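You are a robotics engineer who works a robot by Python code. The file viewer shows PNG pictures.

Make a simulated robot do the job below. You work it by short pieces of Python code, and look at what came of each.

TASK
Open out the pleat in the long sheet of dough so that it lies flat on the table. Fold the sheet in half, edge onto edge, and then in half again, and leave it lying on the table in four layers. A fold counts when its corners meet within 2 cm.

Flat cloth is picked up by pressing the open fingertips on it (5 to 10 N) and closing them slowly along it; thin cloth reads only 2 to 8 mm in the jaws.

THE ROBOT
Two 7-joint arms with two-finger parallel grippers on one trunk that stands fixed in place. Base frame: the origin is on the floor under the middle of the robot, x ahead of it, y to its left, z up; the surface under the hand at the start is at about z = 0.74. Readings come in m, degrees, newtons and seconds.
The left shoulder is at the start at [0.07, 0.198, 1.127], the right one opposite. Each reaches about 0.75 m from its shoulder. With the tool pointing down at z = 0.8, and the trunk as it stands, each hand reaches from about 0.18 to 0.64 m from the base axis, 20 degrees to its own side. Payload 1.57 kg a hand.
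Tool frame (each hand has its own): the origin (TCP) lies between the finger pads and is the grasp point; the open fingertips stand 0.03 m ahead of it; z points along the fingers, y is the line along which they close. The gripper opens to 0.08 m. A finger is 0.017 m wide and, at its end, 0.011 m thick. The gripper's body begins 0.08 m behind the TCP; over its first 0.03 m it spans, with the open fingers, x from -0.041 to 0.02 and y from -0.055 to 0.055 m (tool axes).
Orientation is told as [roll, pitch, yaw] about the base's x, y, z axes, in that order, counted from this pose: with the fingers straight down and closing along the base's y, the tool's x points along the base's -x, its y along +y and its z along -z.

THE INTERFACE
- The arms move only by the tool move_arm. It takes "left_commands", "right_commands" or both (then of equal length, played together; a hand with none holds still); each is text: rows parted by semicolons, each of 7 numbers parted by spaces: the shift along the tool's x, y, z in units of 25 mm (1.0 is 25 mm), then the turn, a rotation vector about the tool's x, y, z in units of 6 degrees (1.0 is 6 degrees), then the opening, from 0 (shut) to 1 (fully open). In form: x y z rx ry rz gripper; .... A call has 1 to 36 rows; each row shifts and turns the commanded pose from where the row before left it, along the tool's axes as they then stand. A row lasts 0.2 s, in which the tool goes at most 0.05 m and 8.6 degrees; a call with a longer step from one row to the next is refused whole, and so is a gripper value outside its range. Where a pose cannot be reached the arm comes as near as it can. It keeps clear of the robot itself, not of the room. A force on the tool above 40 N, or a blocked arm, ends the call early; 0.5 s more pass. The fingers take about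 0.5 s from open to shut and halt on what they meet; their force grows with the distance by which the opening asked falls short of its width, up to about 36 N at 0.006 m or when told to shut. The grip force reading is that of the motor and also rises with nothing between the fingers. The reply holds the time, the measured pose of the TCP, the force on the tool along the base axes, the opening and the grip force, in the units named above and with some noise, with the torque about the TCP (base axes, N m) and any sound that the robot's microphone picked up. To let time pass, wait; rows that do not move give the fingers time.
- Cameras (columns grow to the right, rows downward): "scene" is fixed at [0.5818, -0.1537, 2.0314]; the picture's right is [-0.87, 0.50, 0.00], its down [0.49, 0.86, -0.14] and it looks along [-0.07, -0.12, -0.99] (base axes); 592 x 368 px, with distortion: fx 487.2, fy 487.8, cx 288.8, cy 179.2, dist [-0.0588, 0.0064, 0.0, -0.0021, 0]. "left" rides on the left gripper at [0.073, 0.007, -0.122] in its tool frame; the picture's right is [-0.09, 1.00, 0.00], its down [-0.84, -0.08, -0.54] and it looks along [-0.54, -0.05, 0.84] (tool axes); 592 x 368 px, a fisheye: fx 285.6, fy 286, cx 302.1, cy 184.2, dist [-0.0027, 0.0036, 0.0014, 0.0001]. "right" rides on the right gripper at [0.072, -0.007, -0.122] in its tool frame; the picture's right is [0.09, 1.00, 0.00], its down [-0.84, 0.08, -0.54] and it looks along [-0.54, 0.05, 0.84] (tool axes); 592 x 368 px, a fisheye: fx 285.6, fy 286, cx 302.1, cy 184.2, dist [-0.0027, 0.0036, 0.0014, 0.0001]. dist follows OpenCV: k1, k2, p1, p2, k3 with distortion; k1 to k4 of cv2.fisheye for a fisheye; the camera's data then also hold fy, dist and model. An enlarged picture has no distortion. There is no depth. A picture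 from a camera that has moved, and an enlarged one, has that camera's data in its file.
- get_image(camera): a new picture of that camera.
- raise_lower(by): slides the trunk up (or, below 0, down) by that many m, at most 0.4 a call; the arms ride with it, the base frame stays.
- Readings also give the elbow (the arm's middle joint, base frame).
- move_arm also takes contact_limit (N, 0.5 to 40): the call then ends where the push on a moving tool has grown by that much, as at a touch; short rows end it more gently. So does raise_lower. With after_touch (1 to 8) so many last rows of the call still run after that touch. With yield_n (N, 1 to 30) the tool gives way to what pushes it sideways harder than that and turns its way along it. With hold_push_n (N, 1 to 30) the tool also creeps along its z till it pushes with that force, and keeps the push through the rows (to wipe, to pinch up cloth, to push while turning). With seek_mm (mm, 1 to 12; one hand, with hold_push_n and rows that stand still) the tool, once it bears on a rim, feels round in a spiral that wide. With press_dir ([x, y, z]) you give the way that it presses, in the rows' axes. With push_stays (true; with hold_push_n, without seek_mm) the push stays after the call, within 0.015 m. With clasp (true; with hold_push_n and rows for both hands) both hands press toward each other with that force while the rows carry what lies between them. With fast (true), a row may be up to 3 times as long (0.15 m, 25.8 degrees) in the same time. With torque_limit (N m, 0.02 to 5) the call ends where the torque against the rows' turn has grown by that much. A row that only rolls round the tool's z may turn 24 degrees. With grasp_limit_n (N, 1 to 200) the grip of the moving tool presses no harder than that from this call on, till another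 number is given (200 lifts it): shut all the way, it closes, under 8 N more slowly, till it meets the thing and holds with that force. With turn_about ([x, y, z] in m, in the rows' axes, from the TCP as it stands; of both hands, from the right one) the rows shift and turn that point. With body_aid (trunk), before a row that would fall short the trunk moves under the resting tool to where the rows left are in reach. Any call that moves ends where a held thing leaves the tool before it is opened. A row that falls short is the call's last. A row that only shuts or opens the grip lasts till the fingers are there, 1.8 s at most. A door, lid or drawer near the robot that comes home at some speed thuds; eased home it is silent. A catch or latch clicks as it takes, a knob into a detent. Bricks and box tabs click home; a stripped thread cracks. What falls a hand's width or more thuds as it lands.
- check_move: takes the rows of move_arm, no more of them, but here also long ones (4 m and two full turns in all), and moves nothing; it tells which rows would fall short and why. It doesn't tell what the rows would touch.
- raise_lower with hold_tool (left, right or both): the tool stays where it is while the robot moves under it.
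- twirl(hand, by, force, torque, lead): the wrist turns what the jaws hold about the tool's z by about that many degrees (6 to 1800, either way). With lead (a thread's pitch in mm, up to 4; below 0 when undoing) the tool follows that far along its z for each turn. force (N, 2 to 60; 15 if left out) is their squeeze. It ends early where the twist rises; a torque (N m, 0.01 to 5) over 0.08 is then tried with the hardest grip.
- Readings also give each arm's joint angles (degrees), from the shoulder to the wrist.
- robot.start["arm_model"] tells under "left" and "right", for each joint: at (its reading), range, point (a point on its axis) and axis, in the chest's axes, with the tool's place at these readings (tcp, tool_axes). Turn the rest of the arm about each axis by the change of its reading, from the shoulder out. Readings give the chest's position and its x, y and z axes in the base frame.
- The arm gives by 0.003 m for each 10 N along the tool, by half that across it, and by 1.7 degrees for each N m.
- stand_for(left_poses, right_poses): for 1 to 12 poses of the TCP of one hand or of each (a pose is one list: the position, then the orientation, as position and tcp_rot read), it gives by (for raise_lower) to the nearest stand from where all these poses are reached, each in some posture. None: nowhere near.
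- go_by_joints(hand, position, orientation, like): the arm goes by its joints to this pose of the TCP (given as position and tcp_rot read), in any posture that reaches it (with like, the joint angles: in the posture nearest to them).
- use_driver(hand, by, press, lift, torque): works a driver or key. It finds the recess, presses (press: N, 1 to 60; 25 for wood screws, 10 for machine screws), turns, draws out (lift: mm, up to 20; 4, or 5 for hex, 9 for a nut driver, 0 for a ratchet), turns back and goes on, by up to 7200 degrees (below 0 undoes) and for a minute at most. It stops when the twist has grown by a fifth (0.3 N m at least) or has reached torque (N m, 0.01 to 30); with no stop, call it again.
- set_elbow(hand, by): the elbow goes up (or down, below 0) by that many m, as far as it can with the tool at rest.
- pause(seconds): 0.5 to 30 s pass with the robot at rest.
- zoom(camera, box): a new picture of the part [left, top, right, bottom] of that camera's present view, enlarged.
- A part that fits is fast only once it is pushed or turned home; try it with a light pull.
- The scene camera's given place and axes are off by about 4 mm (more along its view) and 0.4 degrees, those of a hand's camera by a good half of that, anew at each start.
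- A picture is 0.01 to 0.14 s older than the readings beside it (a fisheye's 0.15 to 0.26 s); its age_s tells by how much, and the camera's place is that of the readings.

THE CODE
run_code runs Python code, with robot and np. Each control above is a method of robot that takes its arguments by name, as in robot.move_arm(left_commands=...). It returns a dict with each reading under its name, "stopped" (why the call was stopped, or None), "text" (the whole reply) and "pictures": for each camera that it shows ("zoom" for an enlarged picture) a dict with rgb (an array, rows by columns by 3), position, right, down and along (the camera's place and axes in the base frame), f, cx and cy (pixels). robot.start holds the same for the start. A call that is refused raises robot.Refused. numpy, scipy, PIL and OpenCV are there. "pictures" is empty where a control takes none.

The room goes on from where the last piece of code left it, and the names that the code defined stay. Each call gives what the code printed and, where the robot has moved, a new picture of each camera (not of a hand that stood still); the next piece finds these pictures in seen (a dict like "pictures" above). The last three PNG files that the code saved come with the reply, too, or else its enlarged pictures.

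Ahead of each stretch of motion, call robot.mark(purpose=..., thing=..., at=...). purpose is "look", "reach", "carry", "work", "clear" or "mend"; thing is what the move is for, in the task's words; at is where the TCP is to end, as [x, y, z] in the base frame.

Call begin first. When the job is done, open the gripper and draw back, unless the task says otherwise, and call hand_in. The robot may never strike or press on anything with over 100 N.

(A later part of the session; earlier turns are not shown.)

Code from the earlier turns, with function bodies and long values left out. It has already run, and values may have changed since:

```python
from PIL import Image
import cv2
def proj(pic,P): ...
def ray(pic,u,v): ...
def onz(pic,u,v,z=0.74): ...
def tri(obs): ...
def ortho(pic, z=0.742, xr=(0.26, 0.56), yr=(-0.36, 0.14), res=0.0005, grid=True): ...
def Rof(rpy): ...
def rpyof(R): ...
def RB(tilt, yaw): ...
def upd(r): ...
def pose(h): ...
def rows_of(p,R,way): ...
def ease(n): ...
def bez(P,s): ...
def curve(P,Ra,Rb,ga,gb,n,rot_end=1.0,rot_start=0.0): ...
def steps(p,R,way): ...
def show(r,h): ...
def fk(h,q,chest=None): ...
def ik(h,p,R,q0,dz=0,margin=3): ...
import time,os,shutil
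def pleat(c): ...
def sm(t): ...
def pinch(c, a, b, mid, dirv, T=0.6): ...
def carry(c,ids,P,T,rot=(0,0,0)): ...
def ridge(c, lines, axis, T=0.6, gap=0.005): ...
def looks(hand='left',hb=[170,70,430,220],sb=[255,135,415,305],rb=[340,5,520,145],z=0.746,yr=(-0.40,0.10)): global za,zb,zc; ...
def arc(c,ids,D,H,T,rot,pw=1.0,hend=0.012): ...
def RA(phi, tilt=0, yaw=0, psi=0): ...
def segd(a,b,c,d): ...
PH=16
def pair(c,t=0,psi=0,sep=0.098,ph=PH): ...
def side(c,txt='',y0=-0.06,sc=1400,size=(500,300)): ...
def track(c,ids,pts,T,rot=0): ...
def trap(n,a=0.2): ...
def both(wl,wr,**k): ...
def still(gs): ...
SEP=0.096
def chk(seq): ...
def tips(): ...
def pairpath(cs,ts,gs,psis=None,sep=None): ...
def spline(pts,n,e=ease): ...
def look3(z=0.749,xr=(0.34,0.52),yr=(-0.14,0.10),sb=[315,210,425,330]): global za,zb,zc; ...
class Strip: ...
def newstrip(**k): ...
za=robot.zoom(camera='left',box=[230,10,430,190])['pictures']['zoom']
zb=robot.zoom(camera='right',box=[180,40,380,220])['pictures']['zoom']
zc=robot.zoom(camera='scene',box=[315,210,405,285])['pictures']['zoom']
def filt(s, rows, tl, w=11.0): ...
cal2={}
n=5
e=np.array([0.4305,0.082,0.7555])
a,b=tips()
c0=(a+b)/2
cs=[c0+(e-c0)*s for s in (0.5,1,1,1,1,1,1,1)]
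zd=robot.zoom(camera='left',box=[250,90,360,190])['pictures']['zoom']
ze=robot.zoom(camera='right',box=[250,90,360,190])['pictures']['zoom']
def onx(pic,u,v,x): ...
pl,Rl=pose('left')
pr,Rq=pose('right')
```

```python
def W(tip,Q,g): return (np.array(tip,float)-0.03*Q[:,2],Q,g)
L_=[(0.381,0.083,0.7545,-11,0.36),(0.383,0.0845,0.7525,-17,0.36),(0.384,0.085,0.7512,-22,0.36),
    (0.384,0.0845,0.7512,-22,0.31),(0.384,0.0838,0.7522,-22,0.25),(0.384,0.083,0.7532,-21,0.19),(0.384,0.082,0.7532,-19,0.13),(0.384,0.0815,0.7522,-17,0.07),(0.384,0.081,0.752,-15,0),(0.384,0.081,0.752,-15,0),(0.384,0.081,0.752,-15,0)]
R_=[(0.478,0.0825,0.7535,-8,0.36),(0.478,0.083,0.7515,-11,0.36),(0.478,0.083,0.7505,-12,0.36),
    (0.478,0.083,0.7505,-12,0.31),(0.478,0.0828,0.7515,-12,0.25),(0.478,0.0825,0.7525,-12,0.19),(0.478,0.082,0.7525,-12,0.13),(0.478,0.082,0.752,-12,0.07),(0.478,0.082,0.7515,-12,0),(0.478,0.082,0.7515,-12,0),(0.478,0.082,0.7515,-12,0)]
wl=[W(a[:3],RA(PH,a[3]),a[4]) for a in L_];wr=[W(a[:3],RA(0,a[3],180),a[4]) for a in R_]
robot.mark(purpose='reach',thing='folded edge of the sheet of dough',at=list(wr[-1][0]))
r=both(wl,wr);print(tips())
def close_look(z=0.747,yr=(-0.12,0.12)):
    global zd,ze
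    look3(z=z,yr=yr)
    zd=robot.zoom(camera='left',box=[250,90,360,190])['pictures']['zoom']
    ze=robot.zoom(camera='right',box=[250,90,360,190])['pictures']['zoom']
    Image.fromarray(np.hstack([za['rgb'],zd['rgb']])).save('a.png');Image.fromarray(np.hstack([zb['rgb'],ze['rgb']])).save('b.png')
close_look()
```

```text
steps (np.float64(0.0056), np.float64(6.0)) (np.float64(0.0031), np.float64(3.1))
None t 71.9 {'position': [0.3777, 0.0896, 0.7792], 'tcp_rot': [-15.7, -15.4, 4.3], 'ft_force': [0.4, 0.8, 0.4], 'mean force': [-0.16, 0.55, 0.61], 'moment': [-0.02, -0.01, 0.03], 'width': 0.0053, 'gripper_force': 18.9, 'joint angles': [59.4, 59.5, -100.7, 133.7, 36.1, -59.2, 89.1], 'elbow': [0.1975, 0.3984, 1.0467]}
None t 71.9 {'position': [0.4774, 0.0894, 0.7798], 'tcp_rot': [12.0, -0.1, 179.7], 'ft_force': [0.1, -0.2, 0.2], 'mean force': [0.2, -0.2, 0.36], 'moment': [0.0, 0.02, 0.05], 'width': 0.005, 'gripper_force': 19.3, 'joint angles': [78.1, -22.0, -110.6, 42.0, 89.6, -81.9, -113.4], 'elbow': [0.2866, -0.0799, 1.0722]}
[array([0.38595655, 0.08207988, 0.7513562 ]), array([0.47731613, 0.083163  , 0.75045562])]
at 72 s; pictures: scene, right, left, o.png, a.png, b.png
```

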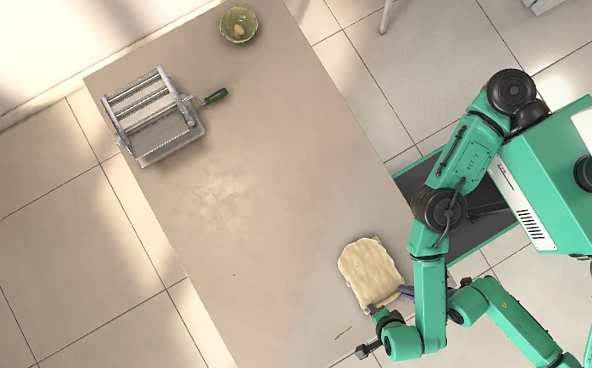

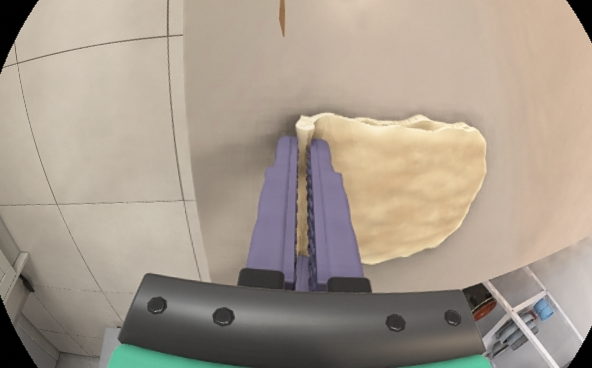

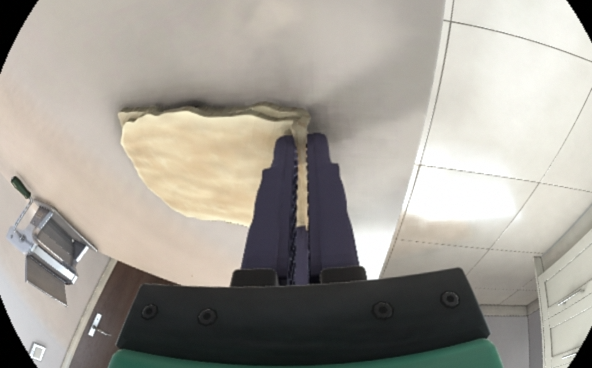

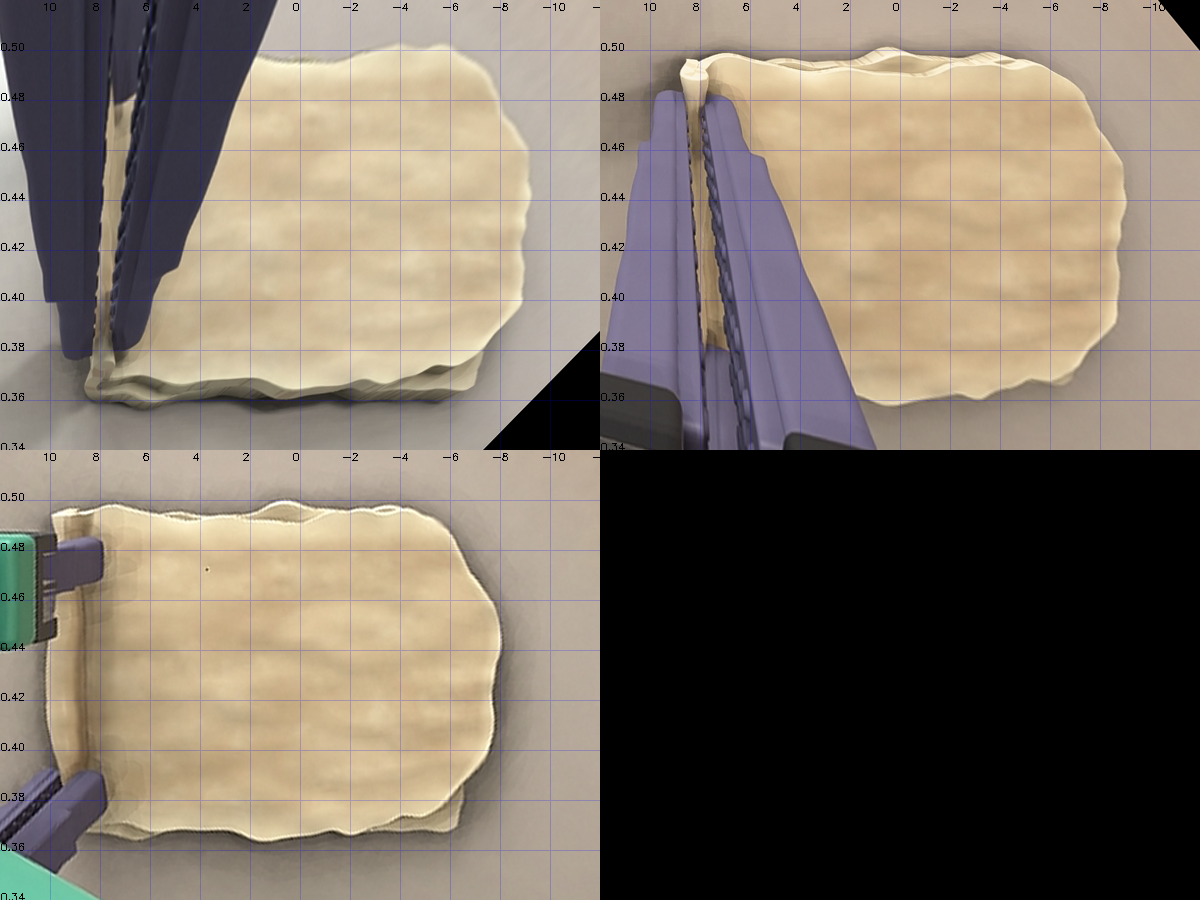

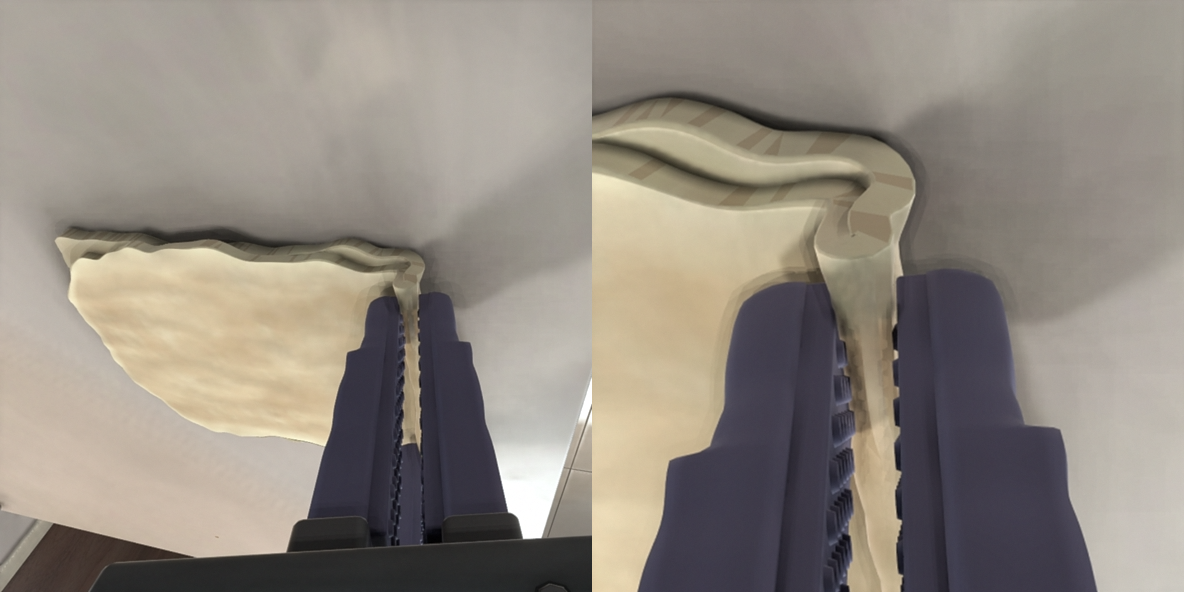

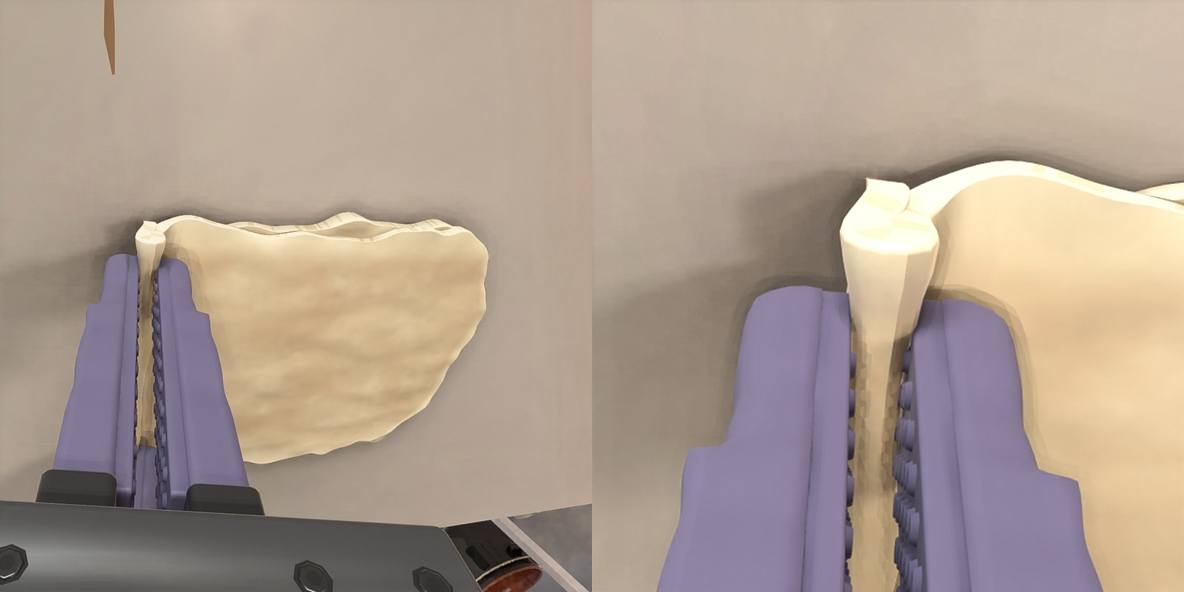

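```python
a,b=tips();c0=(a+b)/2;SEP=0.0915;X=0.4315
n=14
cs=spline([c0,[X,0.064,0.784],[X,0.022,0.812],[X,-0.022,0.806],[X,-0.047,0.780]],n)
ts=-14+42*ease(n)
robot.mark(purpose='work',thing='second fold of the sheet of dough',at=list(pair([X,-0.058,0.761],30,sep=SEP)[1][0]))
r=both(*pairpath(cs,ts,[0]*n));print(tips())
def look4(z=0.749,lb=[180,60,440,260],rb=[160,70,420,270],sb=[320,215,410,300]):
    global za,zb,zc
    za=robot.zoom(camera='left',box=lb)['pictures']['zoom']
    zb=robot.zoom(camera='right',box=rb)['pictures']['zoom']
    zc=robot.zoom(camera='scene',box=sb)['pictures']['zoom']
    Image.fromarray(np.hstack([za['rgb'],zb['rgb']])).save('a.png')
    Image.fromarray(np.hstack([ortho(p,z=z,xr=(0.34,0.52),yr=(-0.11,0.05),res=0.0004) for p in (za,zb,zc)])).save('o.png')
    Image.fromarray(zc['rgb']).save('b.png')
look4()
```

```text
steps (np.float64(0.019), np.float64(4.1)) (np.float64(0.0191), np.float64(4.1))
None t 75.8 {'position': [0.3786, -0.0615, 0.805], 'tcp_rot': [29.0, -14.2, -7.5], 'ft_force': [0.2, -0.4, -0.7], 'moment': [-0.07, -0.04, 0.01], 'width': 0.0048, 'gripper_force': 19.0, 'joint angles': [76.0, -9.7, -109.3, 89.9, 66.0, -104.3, 100.5], 'elbow': [0.3027, 0.1268, 1.0606]}
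None t 75.8 {'position': [0.4807, -0.062, 0.8061], 'tcp_rot': [-28.3, -0.2, -179.6], 'ft_force': [-0.3, 0.5, -0.8], 'moment': [-0.04, 0.01, 0.01], 'width': 0.005, 'gripper_force': 18.7, 'joint angles': [80.2, 42.8, -100.1, 99.5, 98.3, -51.7, -130.3], 'elbow': [0.2673, -0.347, 1.0887]}
[array([ 0.38687987, -0.04792027,  0.77956312]), array([ 0.48050851, -0.04777834,  0.77968584])]
at 76 s; pictures: scene, right, left, a.png, o.png, b.png
```

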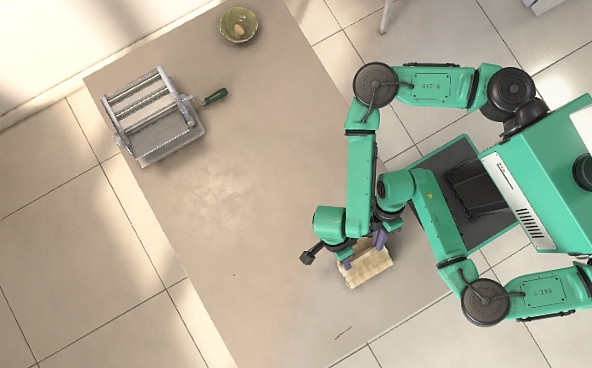

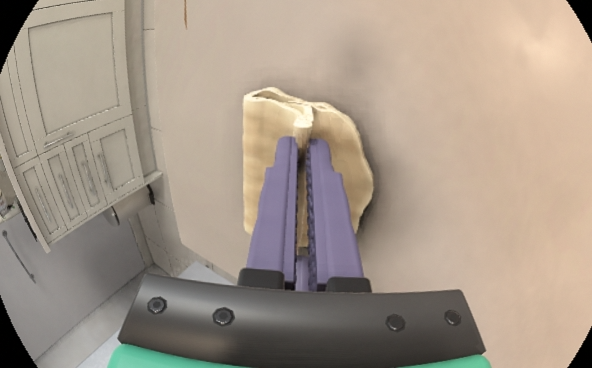

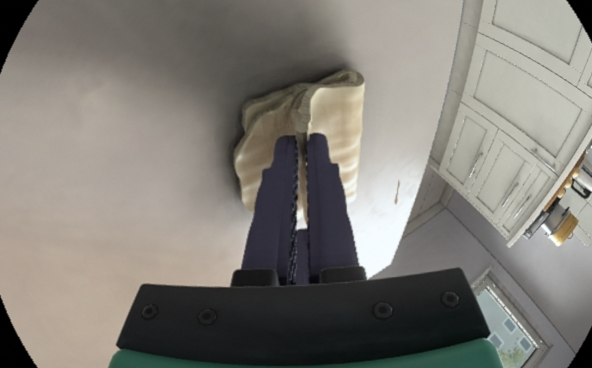

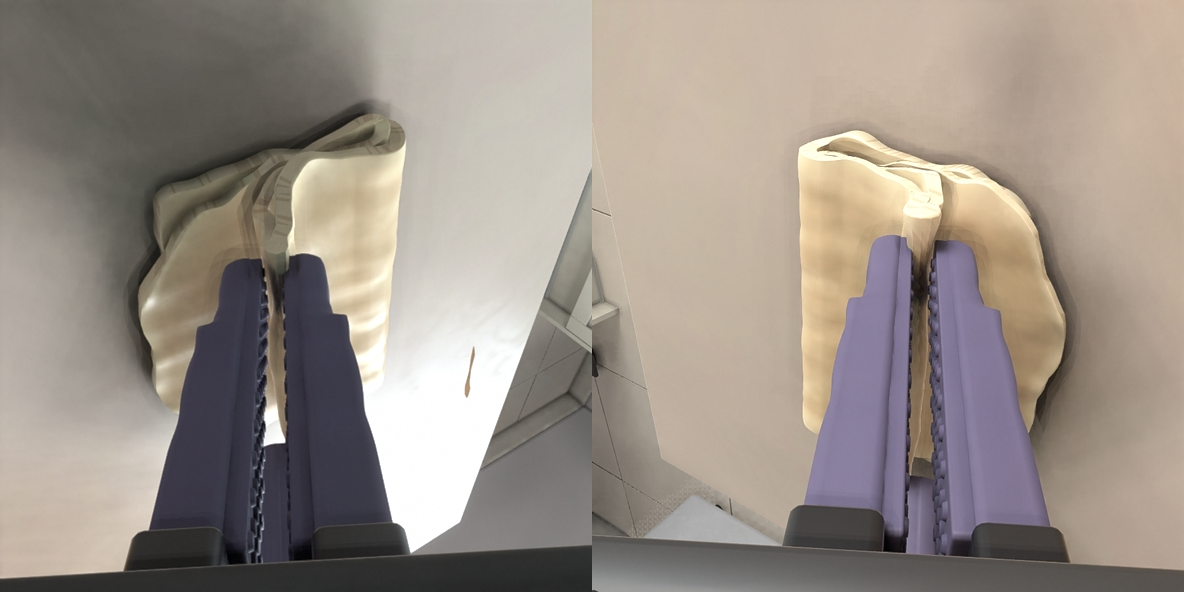

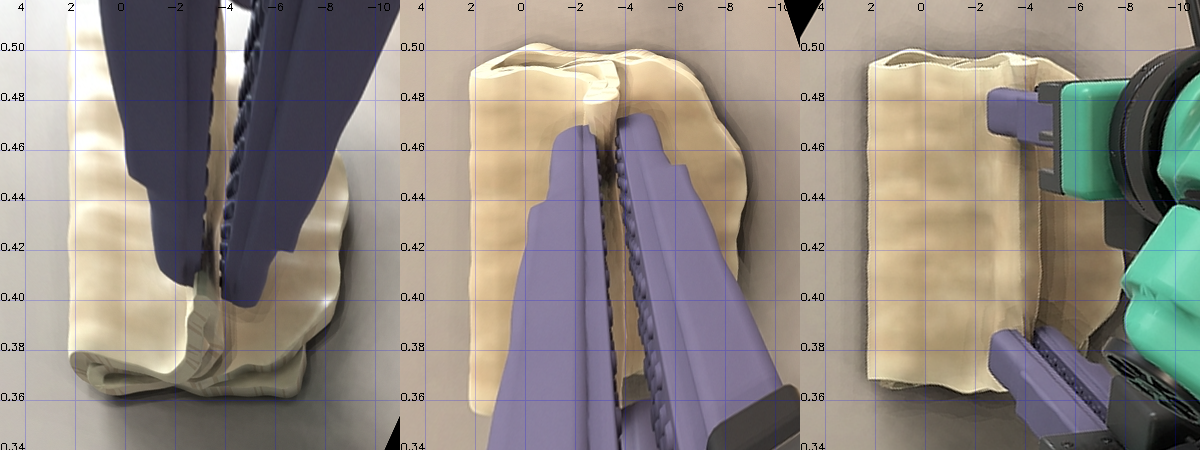

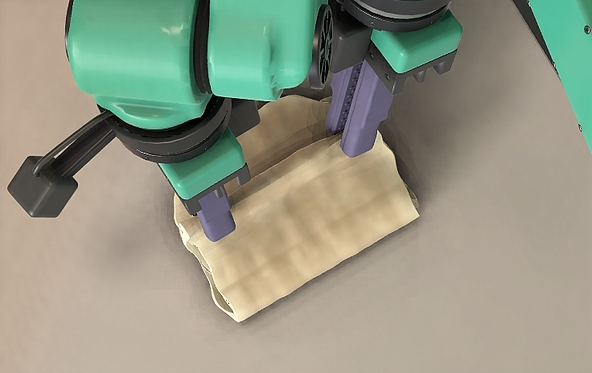

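```python
a,b=tips();c0=(a+b)/2
n=6;e=np.array([X,-0.0575,0.7625])
cs=[c0+(e-c0)*s for s in ease(n)]
r=both(*pairpath(cs,28+9*ease(n),[0]*n));print(tips())
look4()
```

```text
steps (np.float64(0.0053), np.float64(2.0)) (np.float64(0.0053), np.float64(2.0))
None t 77.8 {'position': [0.3773, -0.0752, 0.7854], 'tcp_rot': [37.8, -12.7, -9.8], 'ft_force': [-0.7, -0.4, 0.1], 'moment': [-0.02, 0.0, -0.05], 'width': 0.0048, 'gripper_force': 18.4, 'joint angles': [70.1, -21.2, -113.2, 71.5, 65.3, -108.0, 93.9], 'elbow': [0.2748, 0.0825, 1.0412]}
None t 77.8 {'position': [0.4755, -0.0765, 0.7863], 'tcp_rot': [-37.2, 0.2, 179.7], 'ft_force': [0.8, 0.0, 0.4], 'moment': [-0.06, -0.01, 0.03], 'width': 0.005, 'gripper_force': 18.7, 'joint angles': [73.1, 47.4, -96.0, 97.1, 106.0, -46.2, -143.3], 'elbow': [0.2511, -0.3638, 1.0703]}
[array([ 0.38556501, -0.05796812,  0.76227529]), array([ 0.47567838, -0.05836271,  0.76240425])]
at 78 s; pictures: scene, right, left, a.png, o.png, b.png
```

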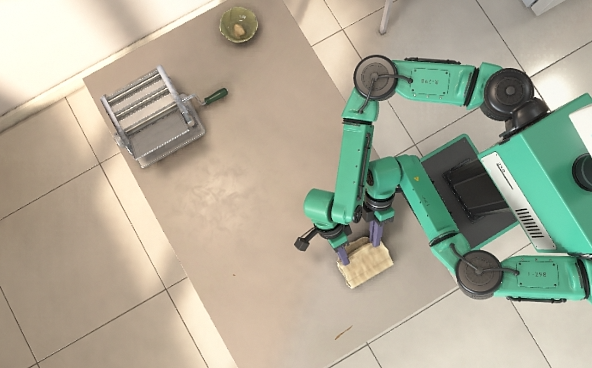

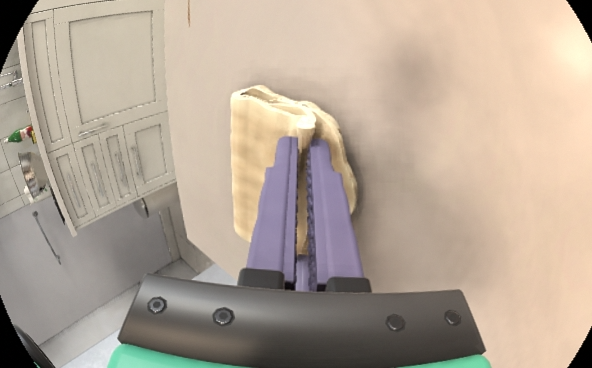

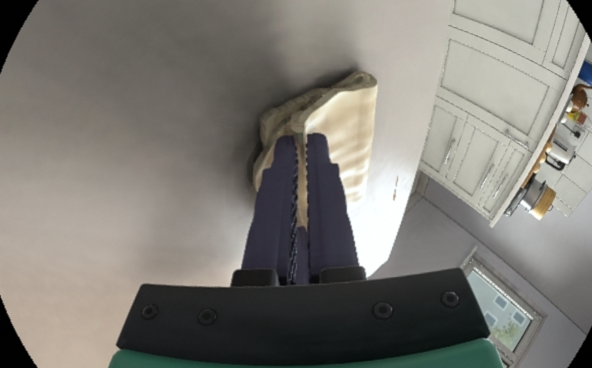

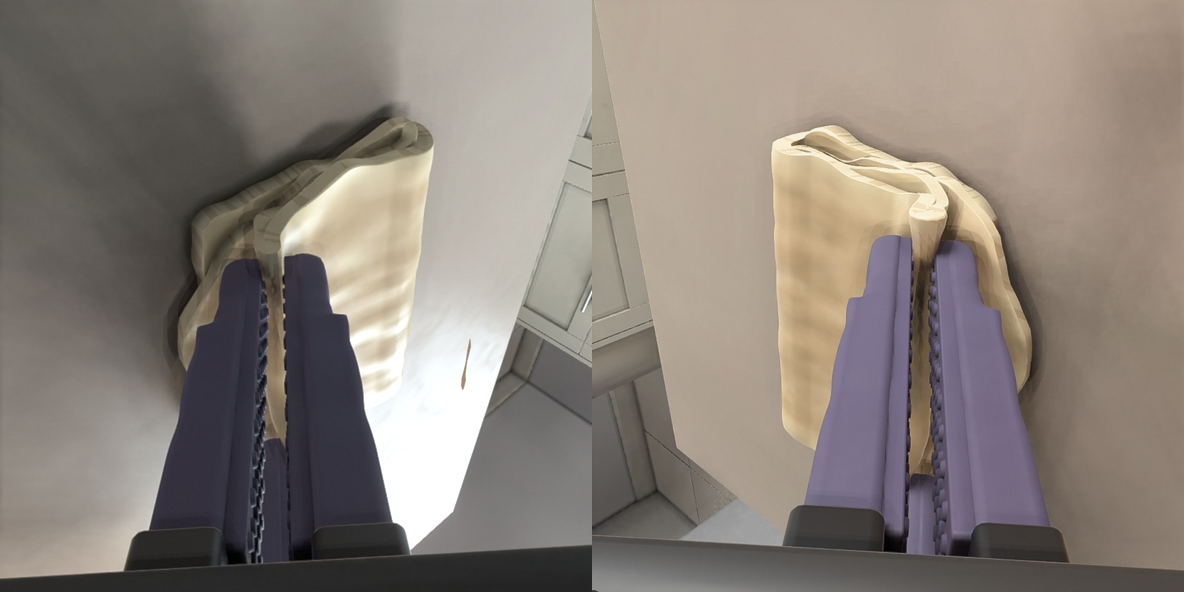

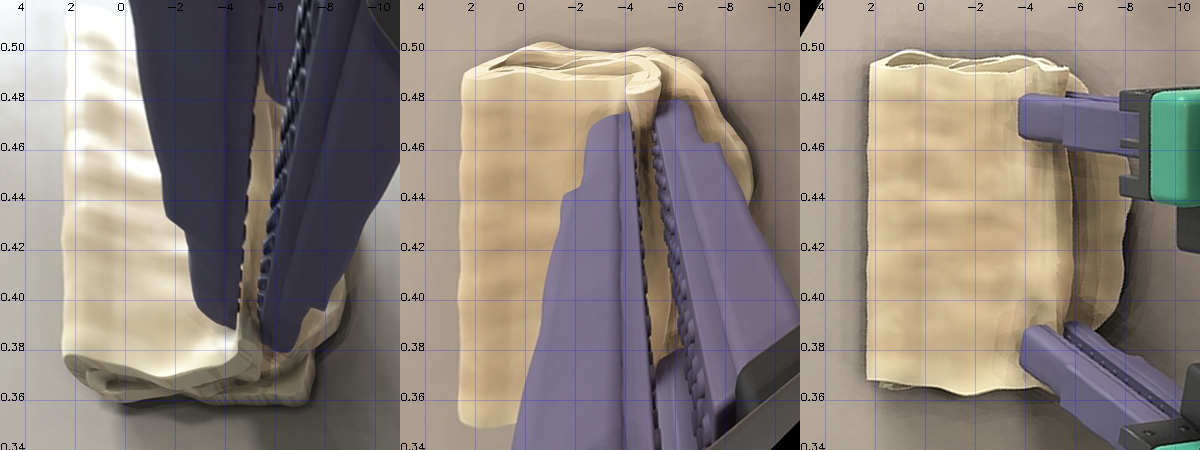

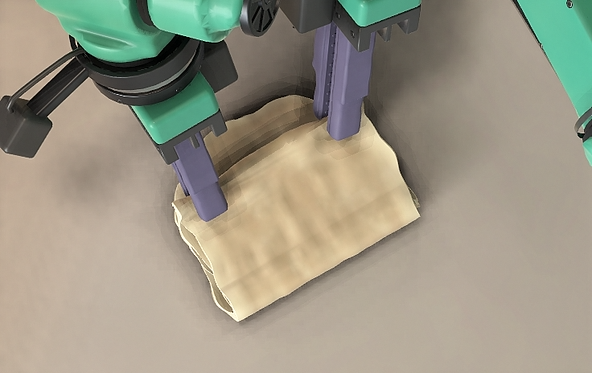

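```python
seq=[(-0.0595,0.764,35,0.14),(-0.062,0.766,32,0.24),(-0.067,0.768,27,0.34),(-0.072,0.773,21,0.40),(-0.075,0.780,16,0.43),(-0.076,0.787,13,0.45)]
robot.mark(purpose='clear',thing='second fold of the sheet of dough',at=list(pair([X,-0.076,0.787],13,sep=SEP)[1][0]))
r=both(*pairpath([[X,a[0],a[1]] for a in seq],[a[2] for a in seq],[a[3] for a in seq]));print(tips())
look4(z=0.752,lb=[210,50,470,250],rb=[140,60,400,260])
```

```text
steps (np.float64(0.0078), np.float64(6.0)) (np.float64(0.0078), np.float64(6.0))
None t 80.0 {'position': [0.3766, -0.0818, 0.8155], 'tcp_rot': [13.9, -15.6, -4.1], 'ft_force': [0.0, -0.4, -0.3], 'moment': [0.04, -0.01, 0.03], 'width': 0.0358, 'gripper_force': 0.0, 'joint angles': [73.2, -1.1, -102.5, 99.9, 58.5, -98.1, 102.3], 'elbow': [0.3078, 0.1659, 1.0531]}
None t 80.0 {'position': [0.4767, -0.0818, 0.8159], 'tcp_rot': [-13.1, 0.1, -180.0], 'ft_force': [-0.3, 1.1, 0.0], 'moment': [-0.01, 0.0, 0.0], 'width': 0.0359, 'gripper_force': 0.1, 'joint angles': [87.1, 39.4, -105.3, 102.4, 90.2, -62.0, -118.4], 'elbow': [0.2804, -0.3363, 1.1116]}
[array([ 0.38492658, -0.07517152,  0.78745127]), array([ 0.476751  , -0.07500046,  0.78668077])]
at 80 s; pictures: scene, right, left, a.png, o.png, b.png
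```

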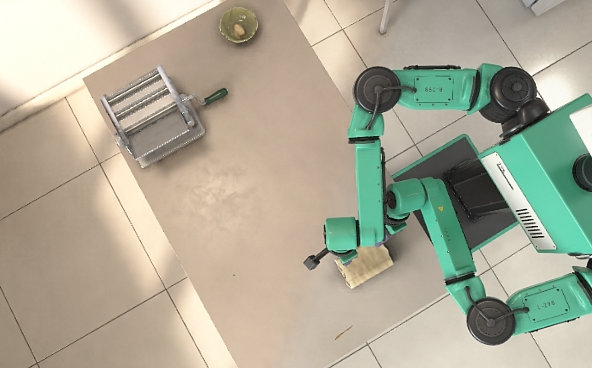

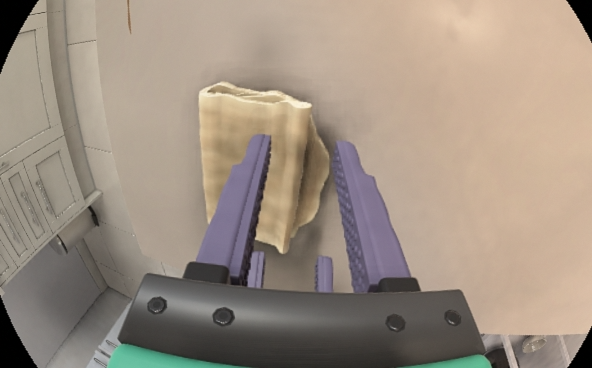

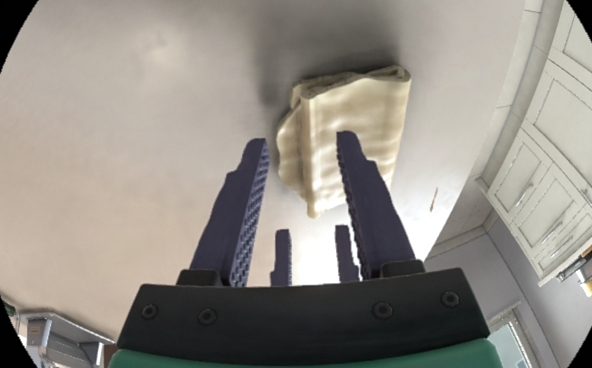

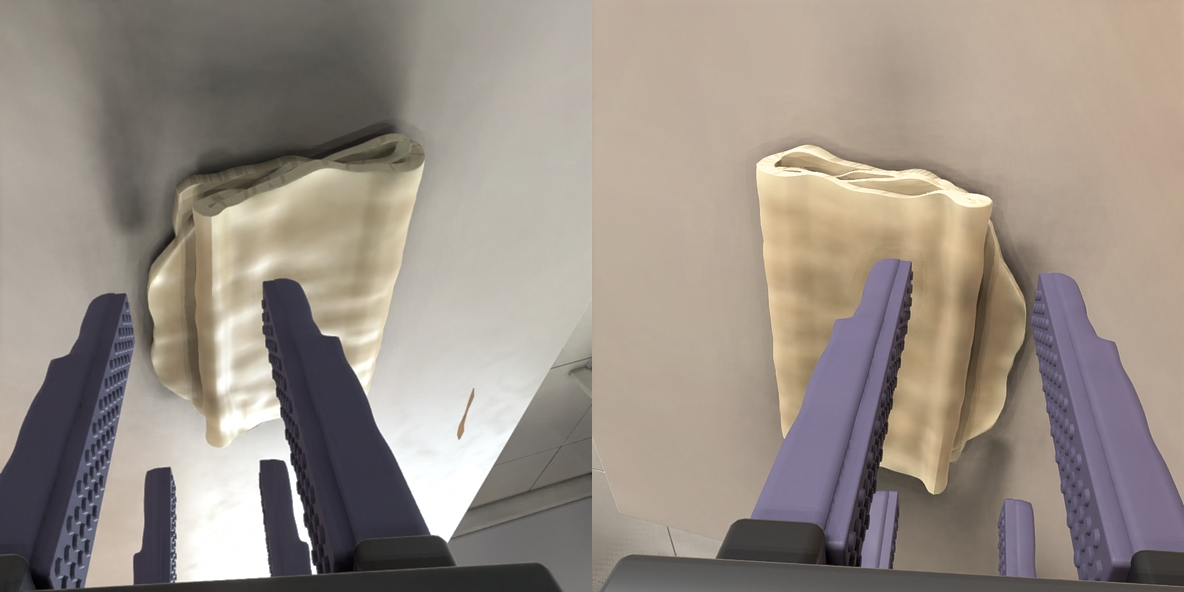

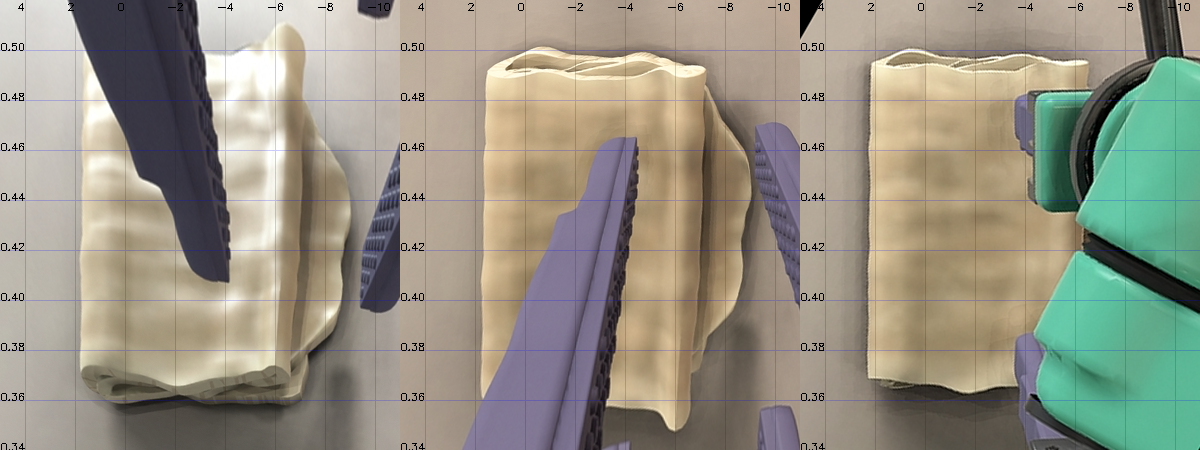

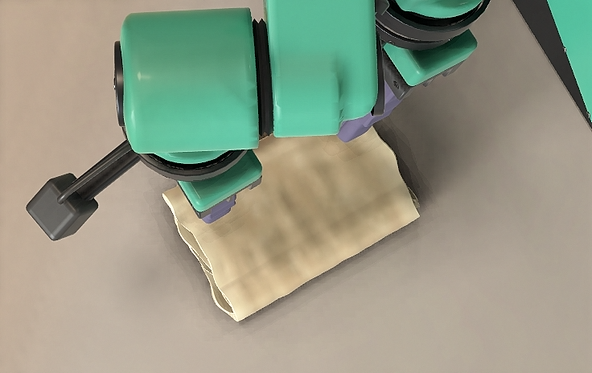

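```python
print('near crease top',tri([(za,206,215),(zb,935-592,494)]))
print('far crease top',tri([(za,218,447),(zb,980-592,207)]))
print('P near corner',tri([(za,177,189),(zb,955-592,461)]))
print('tip',onz(za,150,350,0.7455),onz(zb,1026-592,315,0.7455))
zd=robot.zoom(camera='left',box=[270,55,360,135])['pictures']['zoom']
ze=robot.zoom(camera='right',box=[255,70,345,160])['pictures']['zoom']
zf=robot.zoom(camera='left',box=[340,45,425,115])['pictures']['zoom']
```

```text
near crease top (array([ 0.36397024, -0.06447686,  0.766504  ]), [array([ 1.1, -0.1]), array([0.8, 0. ])])
far crease top (array([ 0.49311515, -0.06928145,  0.76286559]), [array([-2.1,  0.3]), array([-3.2, -0.4])])
P near corner (array([ 0.36559062, -0.06828603,  0.7450789 ]), [array([ 2.1, -0.2]), array([1.5, 0.1])])
tip [ 0.43468625 -0.08944601  0.7455    ] [ 0.44901185 -0.08935832  0.7455    ]
at 80 s; pictures: 189_zoom.png, 190_zoom.png, 191_zoom.png
```

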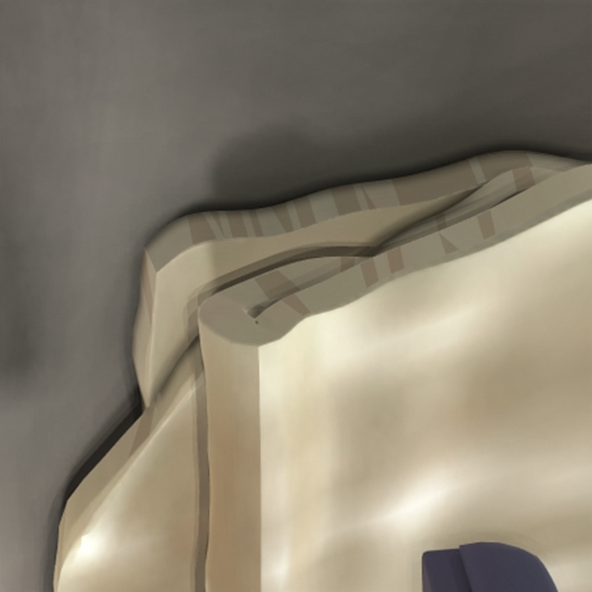

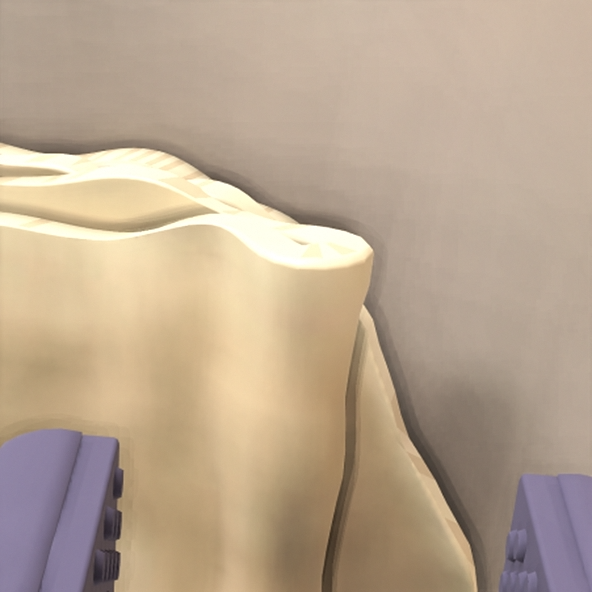

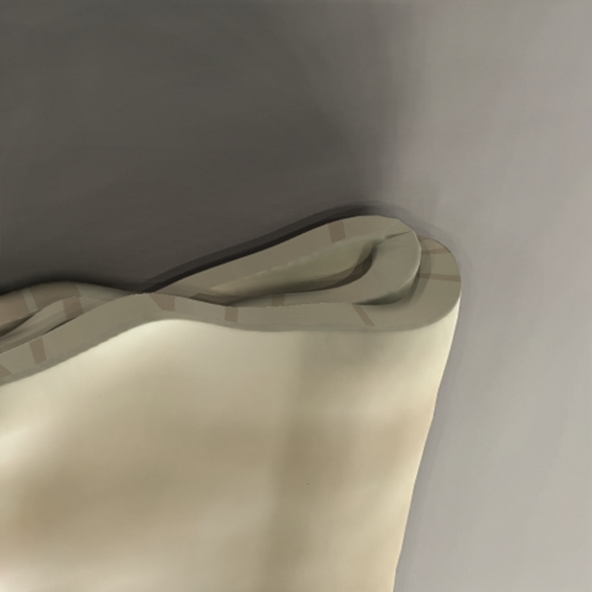

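```python
zd=robot.zoom(camera='left',box=[255,65,345,225])['pictures']['zoom']
ze=robot.zoom(camera='right',box=[255,85,345,260])['pictures']['zoom']
Image.fromarray(np.hstack([ortho(p,z=0.746,xr=(0.35,0.51),yr=(-0.10,-0.02),res=0.0002) for p in (zd,ze)])).save('o.png')
Image.fromarray(np.hstack([zd['rgb'],ze['rgb']])).save('a.png')
print(zd['position'],ze['position'])
```

```text
[ 0.2727 -0.0975  0.9098] [ 0.548  -0.1029  0.9352]
at 80 s; pictures: o.png, a.png
```

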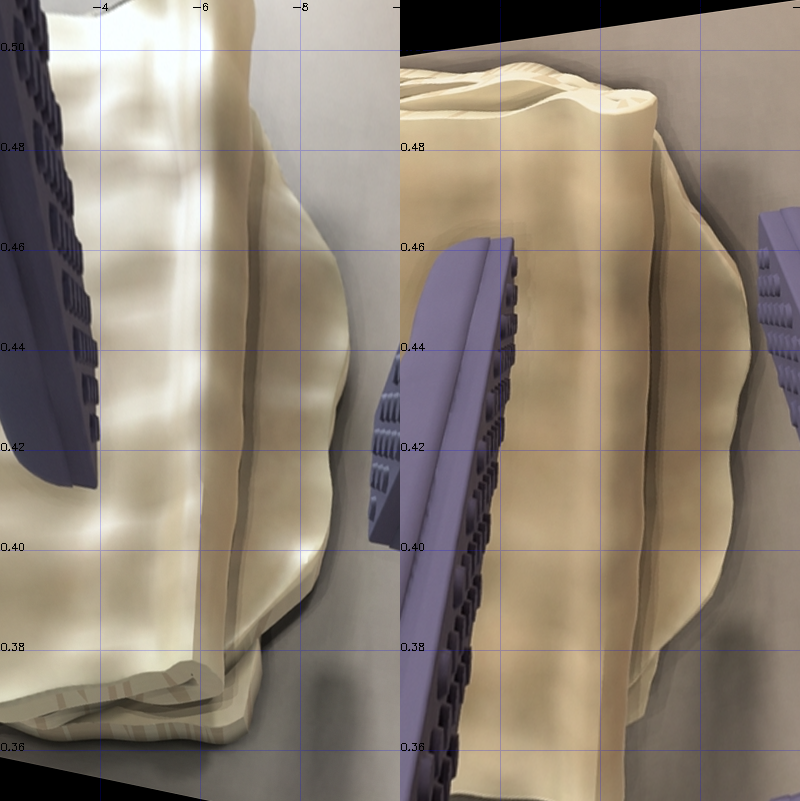

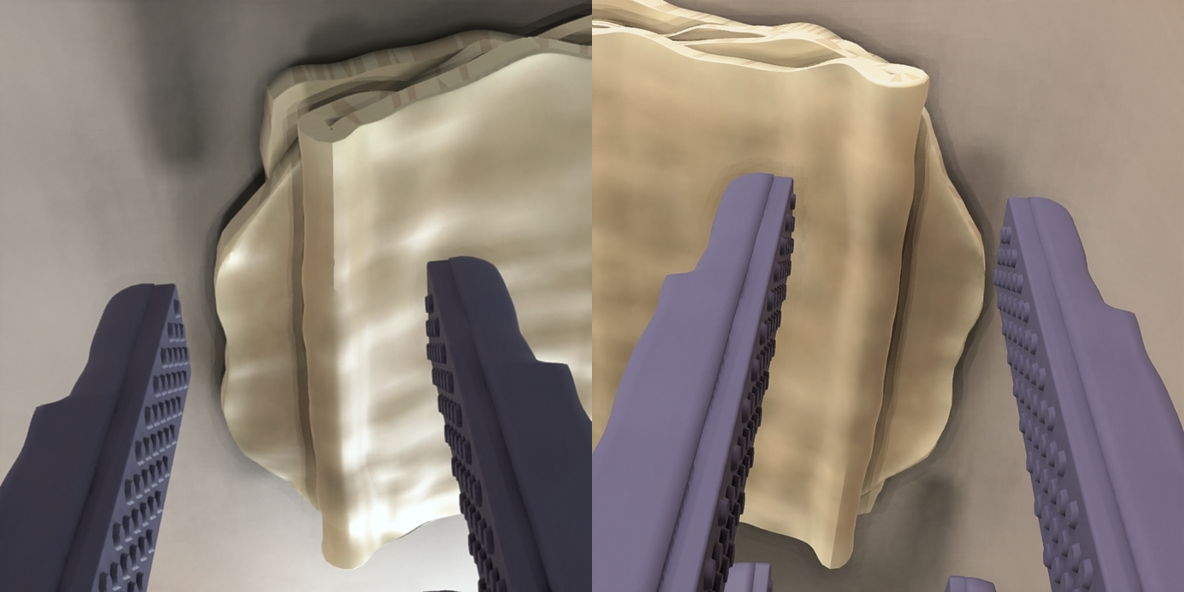

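```python
import inspect
def run2(s,T,f):
        N=int(T/s.dt);m=s.h;dt=s.dt;k=80/s.h;ar=np.arange(s.nl+1)
        if s.br.shape[0]==2: s.br=np.vstack([s.br,np.zeros((1,s.nl+1))])
        near=abs(ar[:,None]-(ar[None,:-1]+0.5))<2; J=[None]*3
        for it in range(N):
            if it%20==0: p0,t0=f(it/N);p1,t1=f(min(1,(it+20)/N))
            u=(it%20+1)/20;p=p0+(p1-p0)*u;tl=np.radians(t0+(t1-t0)*u);dn=-1j*np.exp(1j*tl)
            x,v=s.x,s.v;e=x[:,1:]-x[:,:-1];l=abs(e);d=e/l;ev=((v[:,1:]-v[:,:-1])*d.conj())
            F=np.zeros_like(x);ft=(k*(l-s.L)+1.0*ev.real)*d
            th=np.angle(d/np.c_[np.full(2,dn),d[:,:-1]]);el=th-s.tp;ly=s.ky*s.h;c=np.clip(el,-ly,ly);s.tp+=(el-c)*0.02
            om=ev.imag/l;M=s.B/s.h*((th-s.tp)+0.004*(om-np.c_[np.zeros(2),om[:,:-1]]))
            q=(M-np.c_[M[:,1:],np.zeros(2)])/l*1j*d+ft
            F[:,:-1]+=q;F[:,1:]-=q
            for n_,(a,b,sg) in enumerate(((0,1,1),(1,0,-1),(1,1,-1))):
                if it%20==0:
                    mid=(x[b,1:]+x[b,:-1])/2;D=abs(x[a][:,None]-mid[None])
                    if n_==2: D=D+near
                    J[n_]=D.argmin(1)
                j=J[n_];r=(x[a]-x[b,j])*d[b,j].conj();w=r.real/l[b,j];ok=(w>-0.3)&(w<1.3)&~((j==s.nl-1)&(w>1.0));w=np.clip(w,0,1)
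                pen=s.t-sg*r.imag;rv=(v[a]-v[b,j]*(1-w)-v[b,j+1]*w)*d[b,j].conj()
                fn=np.where(ok&(pen>0)&(pen<0.007),np.maximum(1500*pen-0.8*sg*rv.imag,0),0)
                s.br[n_]=np.clip(s.br[n_]+1500*rv.real*dt,-s.mus*fn,s.mus*fn)
                g=(1j*sg*fn-np.clip(s.br[n_]+0.8*rv.real,-s.mus*fn,s.mus*fn))*d[b,j];F[a]+=g
                np.add.at(F[b],j,-g*(1-w));np.add.at(F[b],j+1,-g*w)
            v+=dt*(F/m-9.81j);v*=1-3*dt
            dv=np.maximum((0.002-x.imag)/dt-v.imag,0);vx=v.real;vx=np.sign(vx)*np.maximum(abs(vx)-s.mu*dv,0);v[:]=vx+1j*(v.imag+dv)
            v[:,0]=(p+np.array([1,-1])*0.002*np.exp(1j*tl)-x[:,0])/dt
            x+=dt*v
        s.p=p;s.tl=np.degrees(tl)
Strip.run=run2
def dr(s,txt='',sc=2200):
    im=np.full((200,330,3),110,np.uint8)
    for k,col in ((0,(255,255,0)),(1,(255,255,255))):
        P=np.c_[(s.x[k].real+0.10)*sc,195-s.x[k].imag*sc];cv2.polylines(im,[(P*16).astype(np.int32)],False,col,2,cv2.LINE_AA,4)
    cv2.putText(im,txt+' off %.1f P %.4f fold %.4f'%(s.off(),s.x[0,-1].real,s.x[0].real.max()),(3,12),0,.4,(255,255,255),1);return im
t0=time.time()
s=copy.deepcopy(cal2['f']);s.mus=0.75;s.ky=90
s.go([(0.0,0.815),(0.05,0.775),(0.075,0.766)],1.2,-12);s.go([(0.082,0.752)],0.5,-14)
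row=[dr(s,'laid')]
s.go([(0.064,0.784),(0.022,0.812),(-0.022,0.806),(-0.047,0.780)],1.8,28);row.append(dr(s,'arc'))
s.go([(-0.058,0.7625)],0.6,37);row.append(dr(s,'down'));sD=copy.deepcopy(s)
for nm,seq in (('low',[([(-0.064,0.775),(-0.069,0.763)],1.0,30)]),('mid',[([(-0.05,0.79),(-0.055,0.797)],0.8,25),([(-0.068,0.78),(-0.069,0.763)],0.8,30)]),('high',[([(-0.035,0.80),(-0.005,0.838)],1.0,10),([(-0.04,0.815),(-0.06,0.785),(-0.069,0.763)],1.2,30)])):
    s=copy.deepcopy(sD)
    for a in seq: s.go(*a)
    row.append(dr(s,nm))
print(time.time()-t0)
Image.fromarray(np.vstack([np.hstack(row[:3]),np.hstack(row[3:])])).save('sim2.png')
```

```text
27.250109910964966
at 80 s; pictures: sim2.png
```

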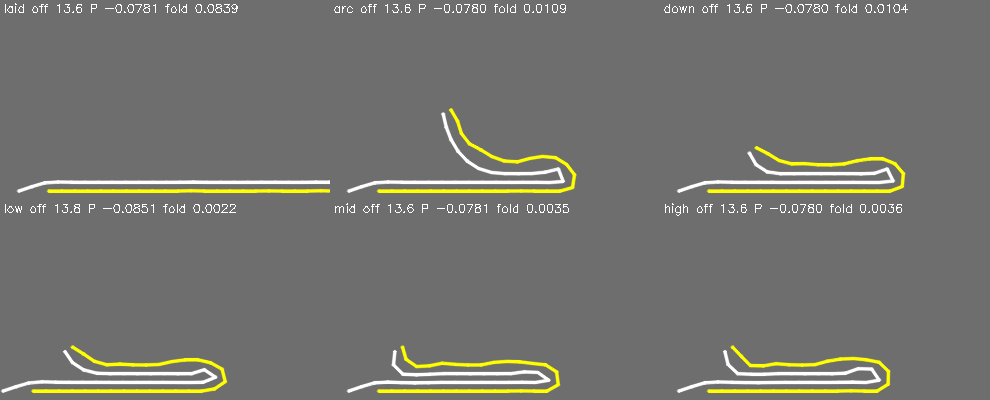

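```python
def low_edge(x,y,z,w,t,hand,g=None):
    Q=RA(PH,t) if hand=='left' else RA(0,t,180)
    c=np.array([x,y,z])+w/2*np.array([0,np.cos(np.radians(t)),np.sin(np.radians(t))])
    return W(c,Q,w/0.08 if g is None else g)
Lq=[(-0.090,0.778,0.035,17),(-0.086,0.769,0.033,22),(-0.081,0.760,0.030,27),(-0.076,0.7555,0.027,31),(-0.070,0.755,0.024,34),(-0.065,0.756,0.020,35),(-0.061,0.758,0.015,35),(-0.059,0.7595,0.010,35)]
Rq_=[(-0.091,0.777,0.035,18),(-0.088,0.767,0.033,24),(-0.085,0.758,0.030,30),(-0.080,0.7538,0.027,36),(-0.075,0.7535,0.024,39),(-0.070,0.754,0.020,40),(-0.066,0.756,0.015,39),(-0.064,0.758,0.010,37)]
wl=[low_edge(0.384,*a,'left') for a in Lq]+[low_edge(0.384,-0.058,0.7605,0.005,35,'left',0)]*3
wr=[low_edge(0.478,*a,'right') for a in Rq_]+[low_edge(0.478,-0.063,0.7595,0.005,35,'right',0)]*3
robot.mark(purpose='mend',thing='second fold of the sheet of dough',at=list(wr[-1][0]))
r=both(wl,wr);print(tips())
look4(z=0.746,lb=[225,55,405,215],rb=[210,70,390,230])
```

```text
steps (np.float64(0.0094), np.float64(5.0)) (np.float64(0.0099), np.float64(6.0))
None t 82.8 {'position': [0.3758, -0.0739, 0.7851], 'tcp_rot': [36.2, -13.0, -8.9], 'ft_force': [1.1, 1.7, 0.0], 'mean force': [0.1, -0.24, -0.13], 'moment': [-0.01, -0.02, 0.0], 'width': 0.0046, 'gripper_force': 19.2, 'joint angles': [69.5, -18.9, -111.5, 74.4, 63.6, -108.1, 95.1], 'elbow': [0.2817, 0.0936, 1.0424]}
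None t 82.8 {'position': [0.4788, -0.0789, 0.7868], 'tcp_rot': [-34.8, 0.0, -179.6], 'ft_force': [-0.1, -0.2, -0.1], 'mean force': [0.19, 0.08, -0.08], 'moment': [0.07, -0.02, 0.0], 'width': 0.0028, 'gripper_force': 18.8, 'joint angles': [75.7, 46.1, -98.3, 96.2, 105.8, -47.5, -142.2], 'elbow': [0.2576, -0.3598, 1.0742]}
[array([ 0.38392141, -0.05723768,  0.76151166]), array([ 0.47868047, -0.06177901,  0.76216552])]
at 83 s; pictures: scene, right, left, a.png, o.png, b.png
```

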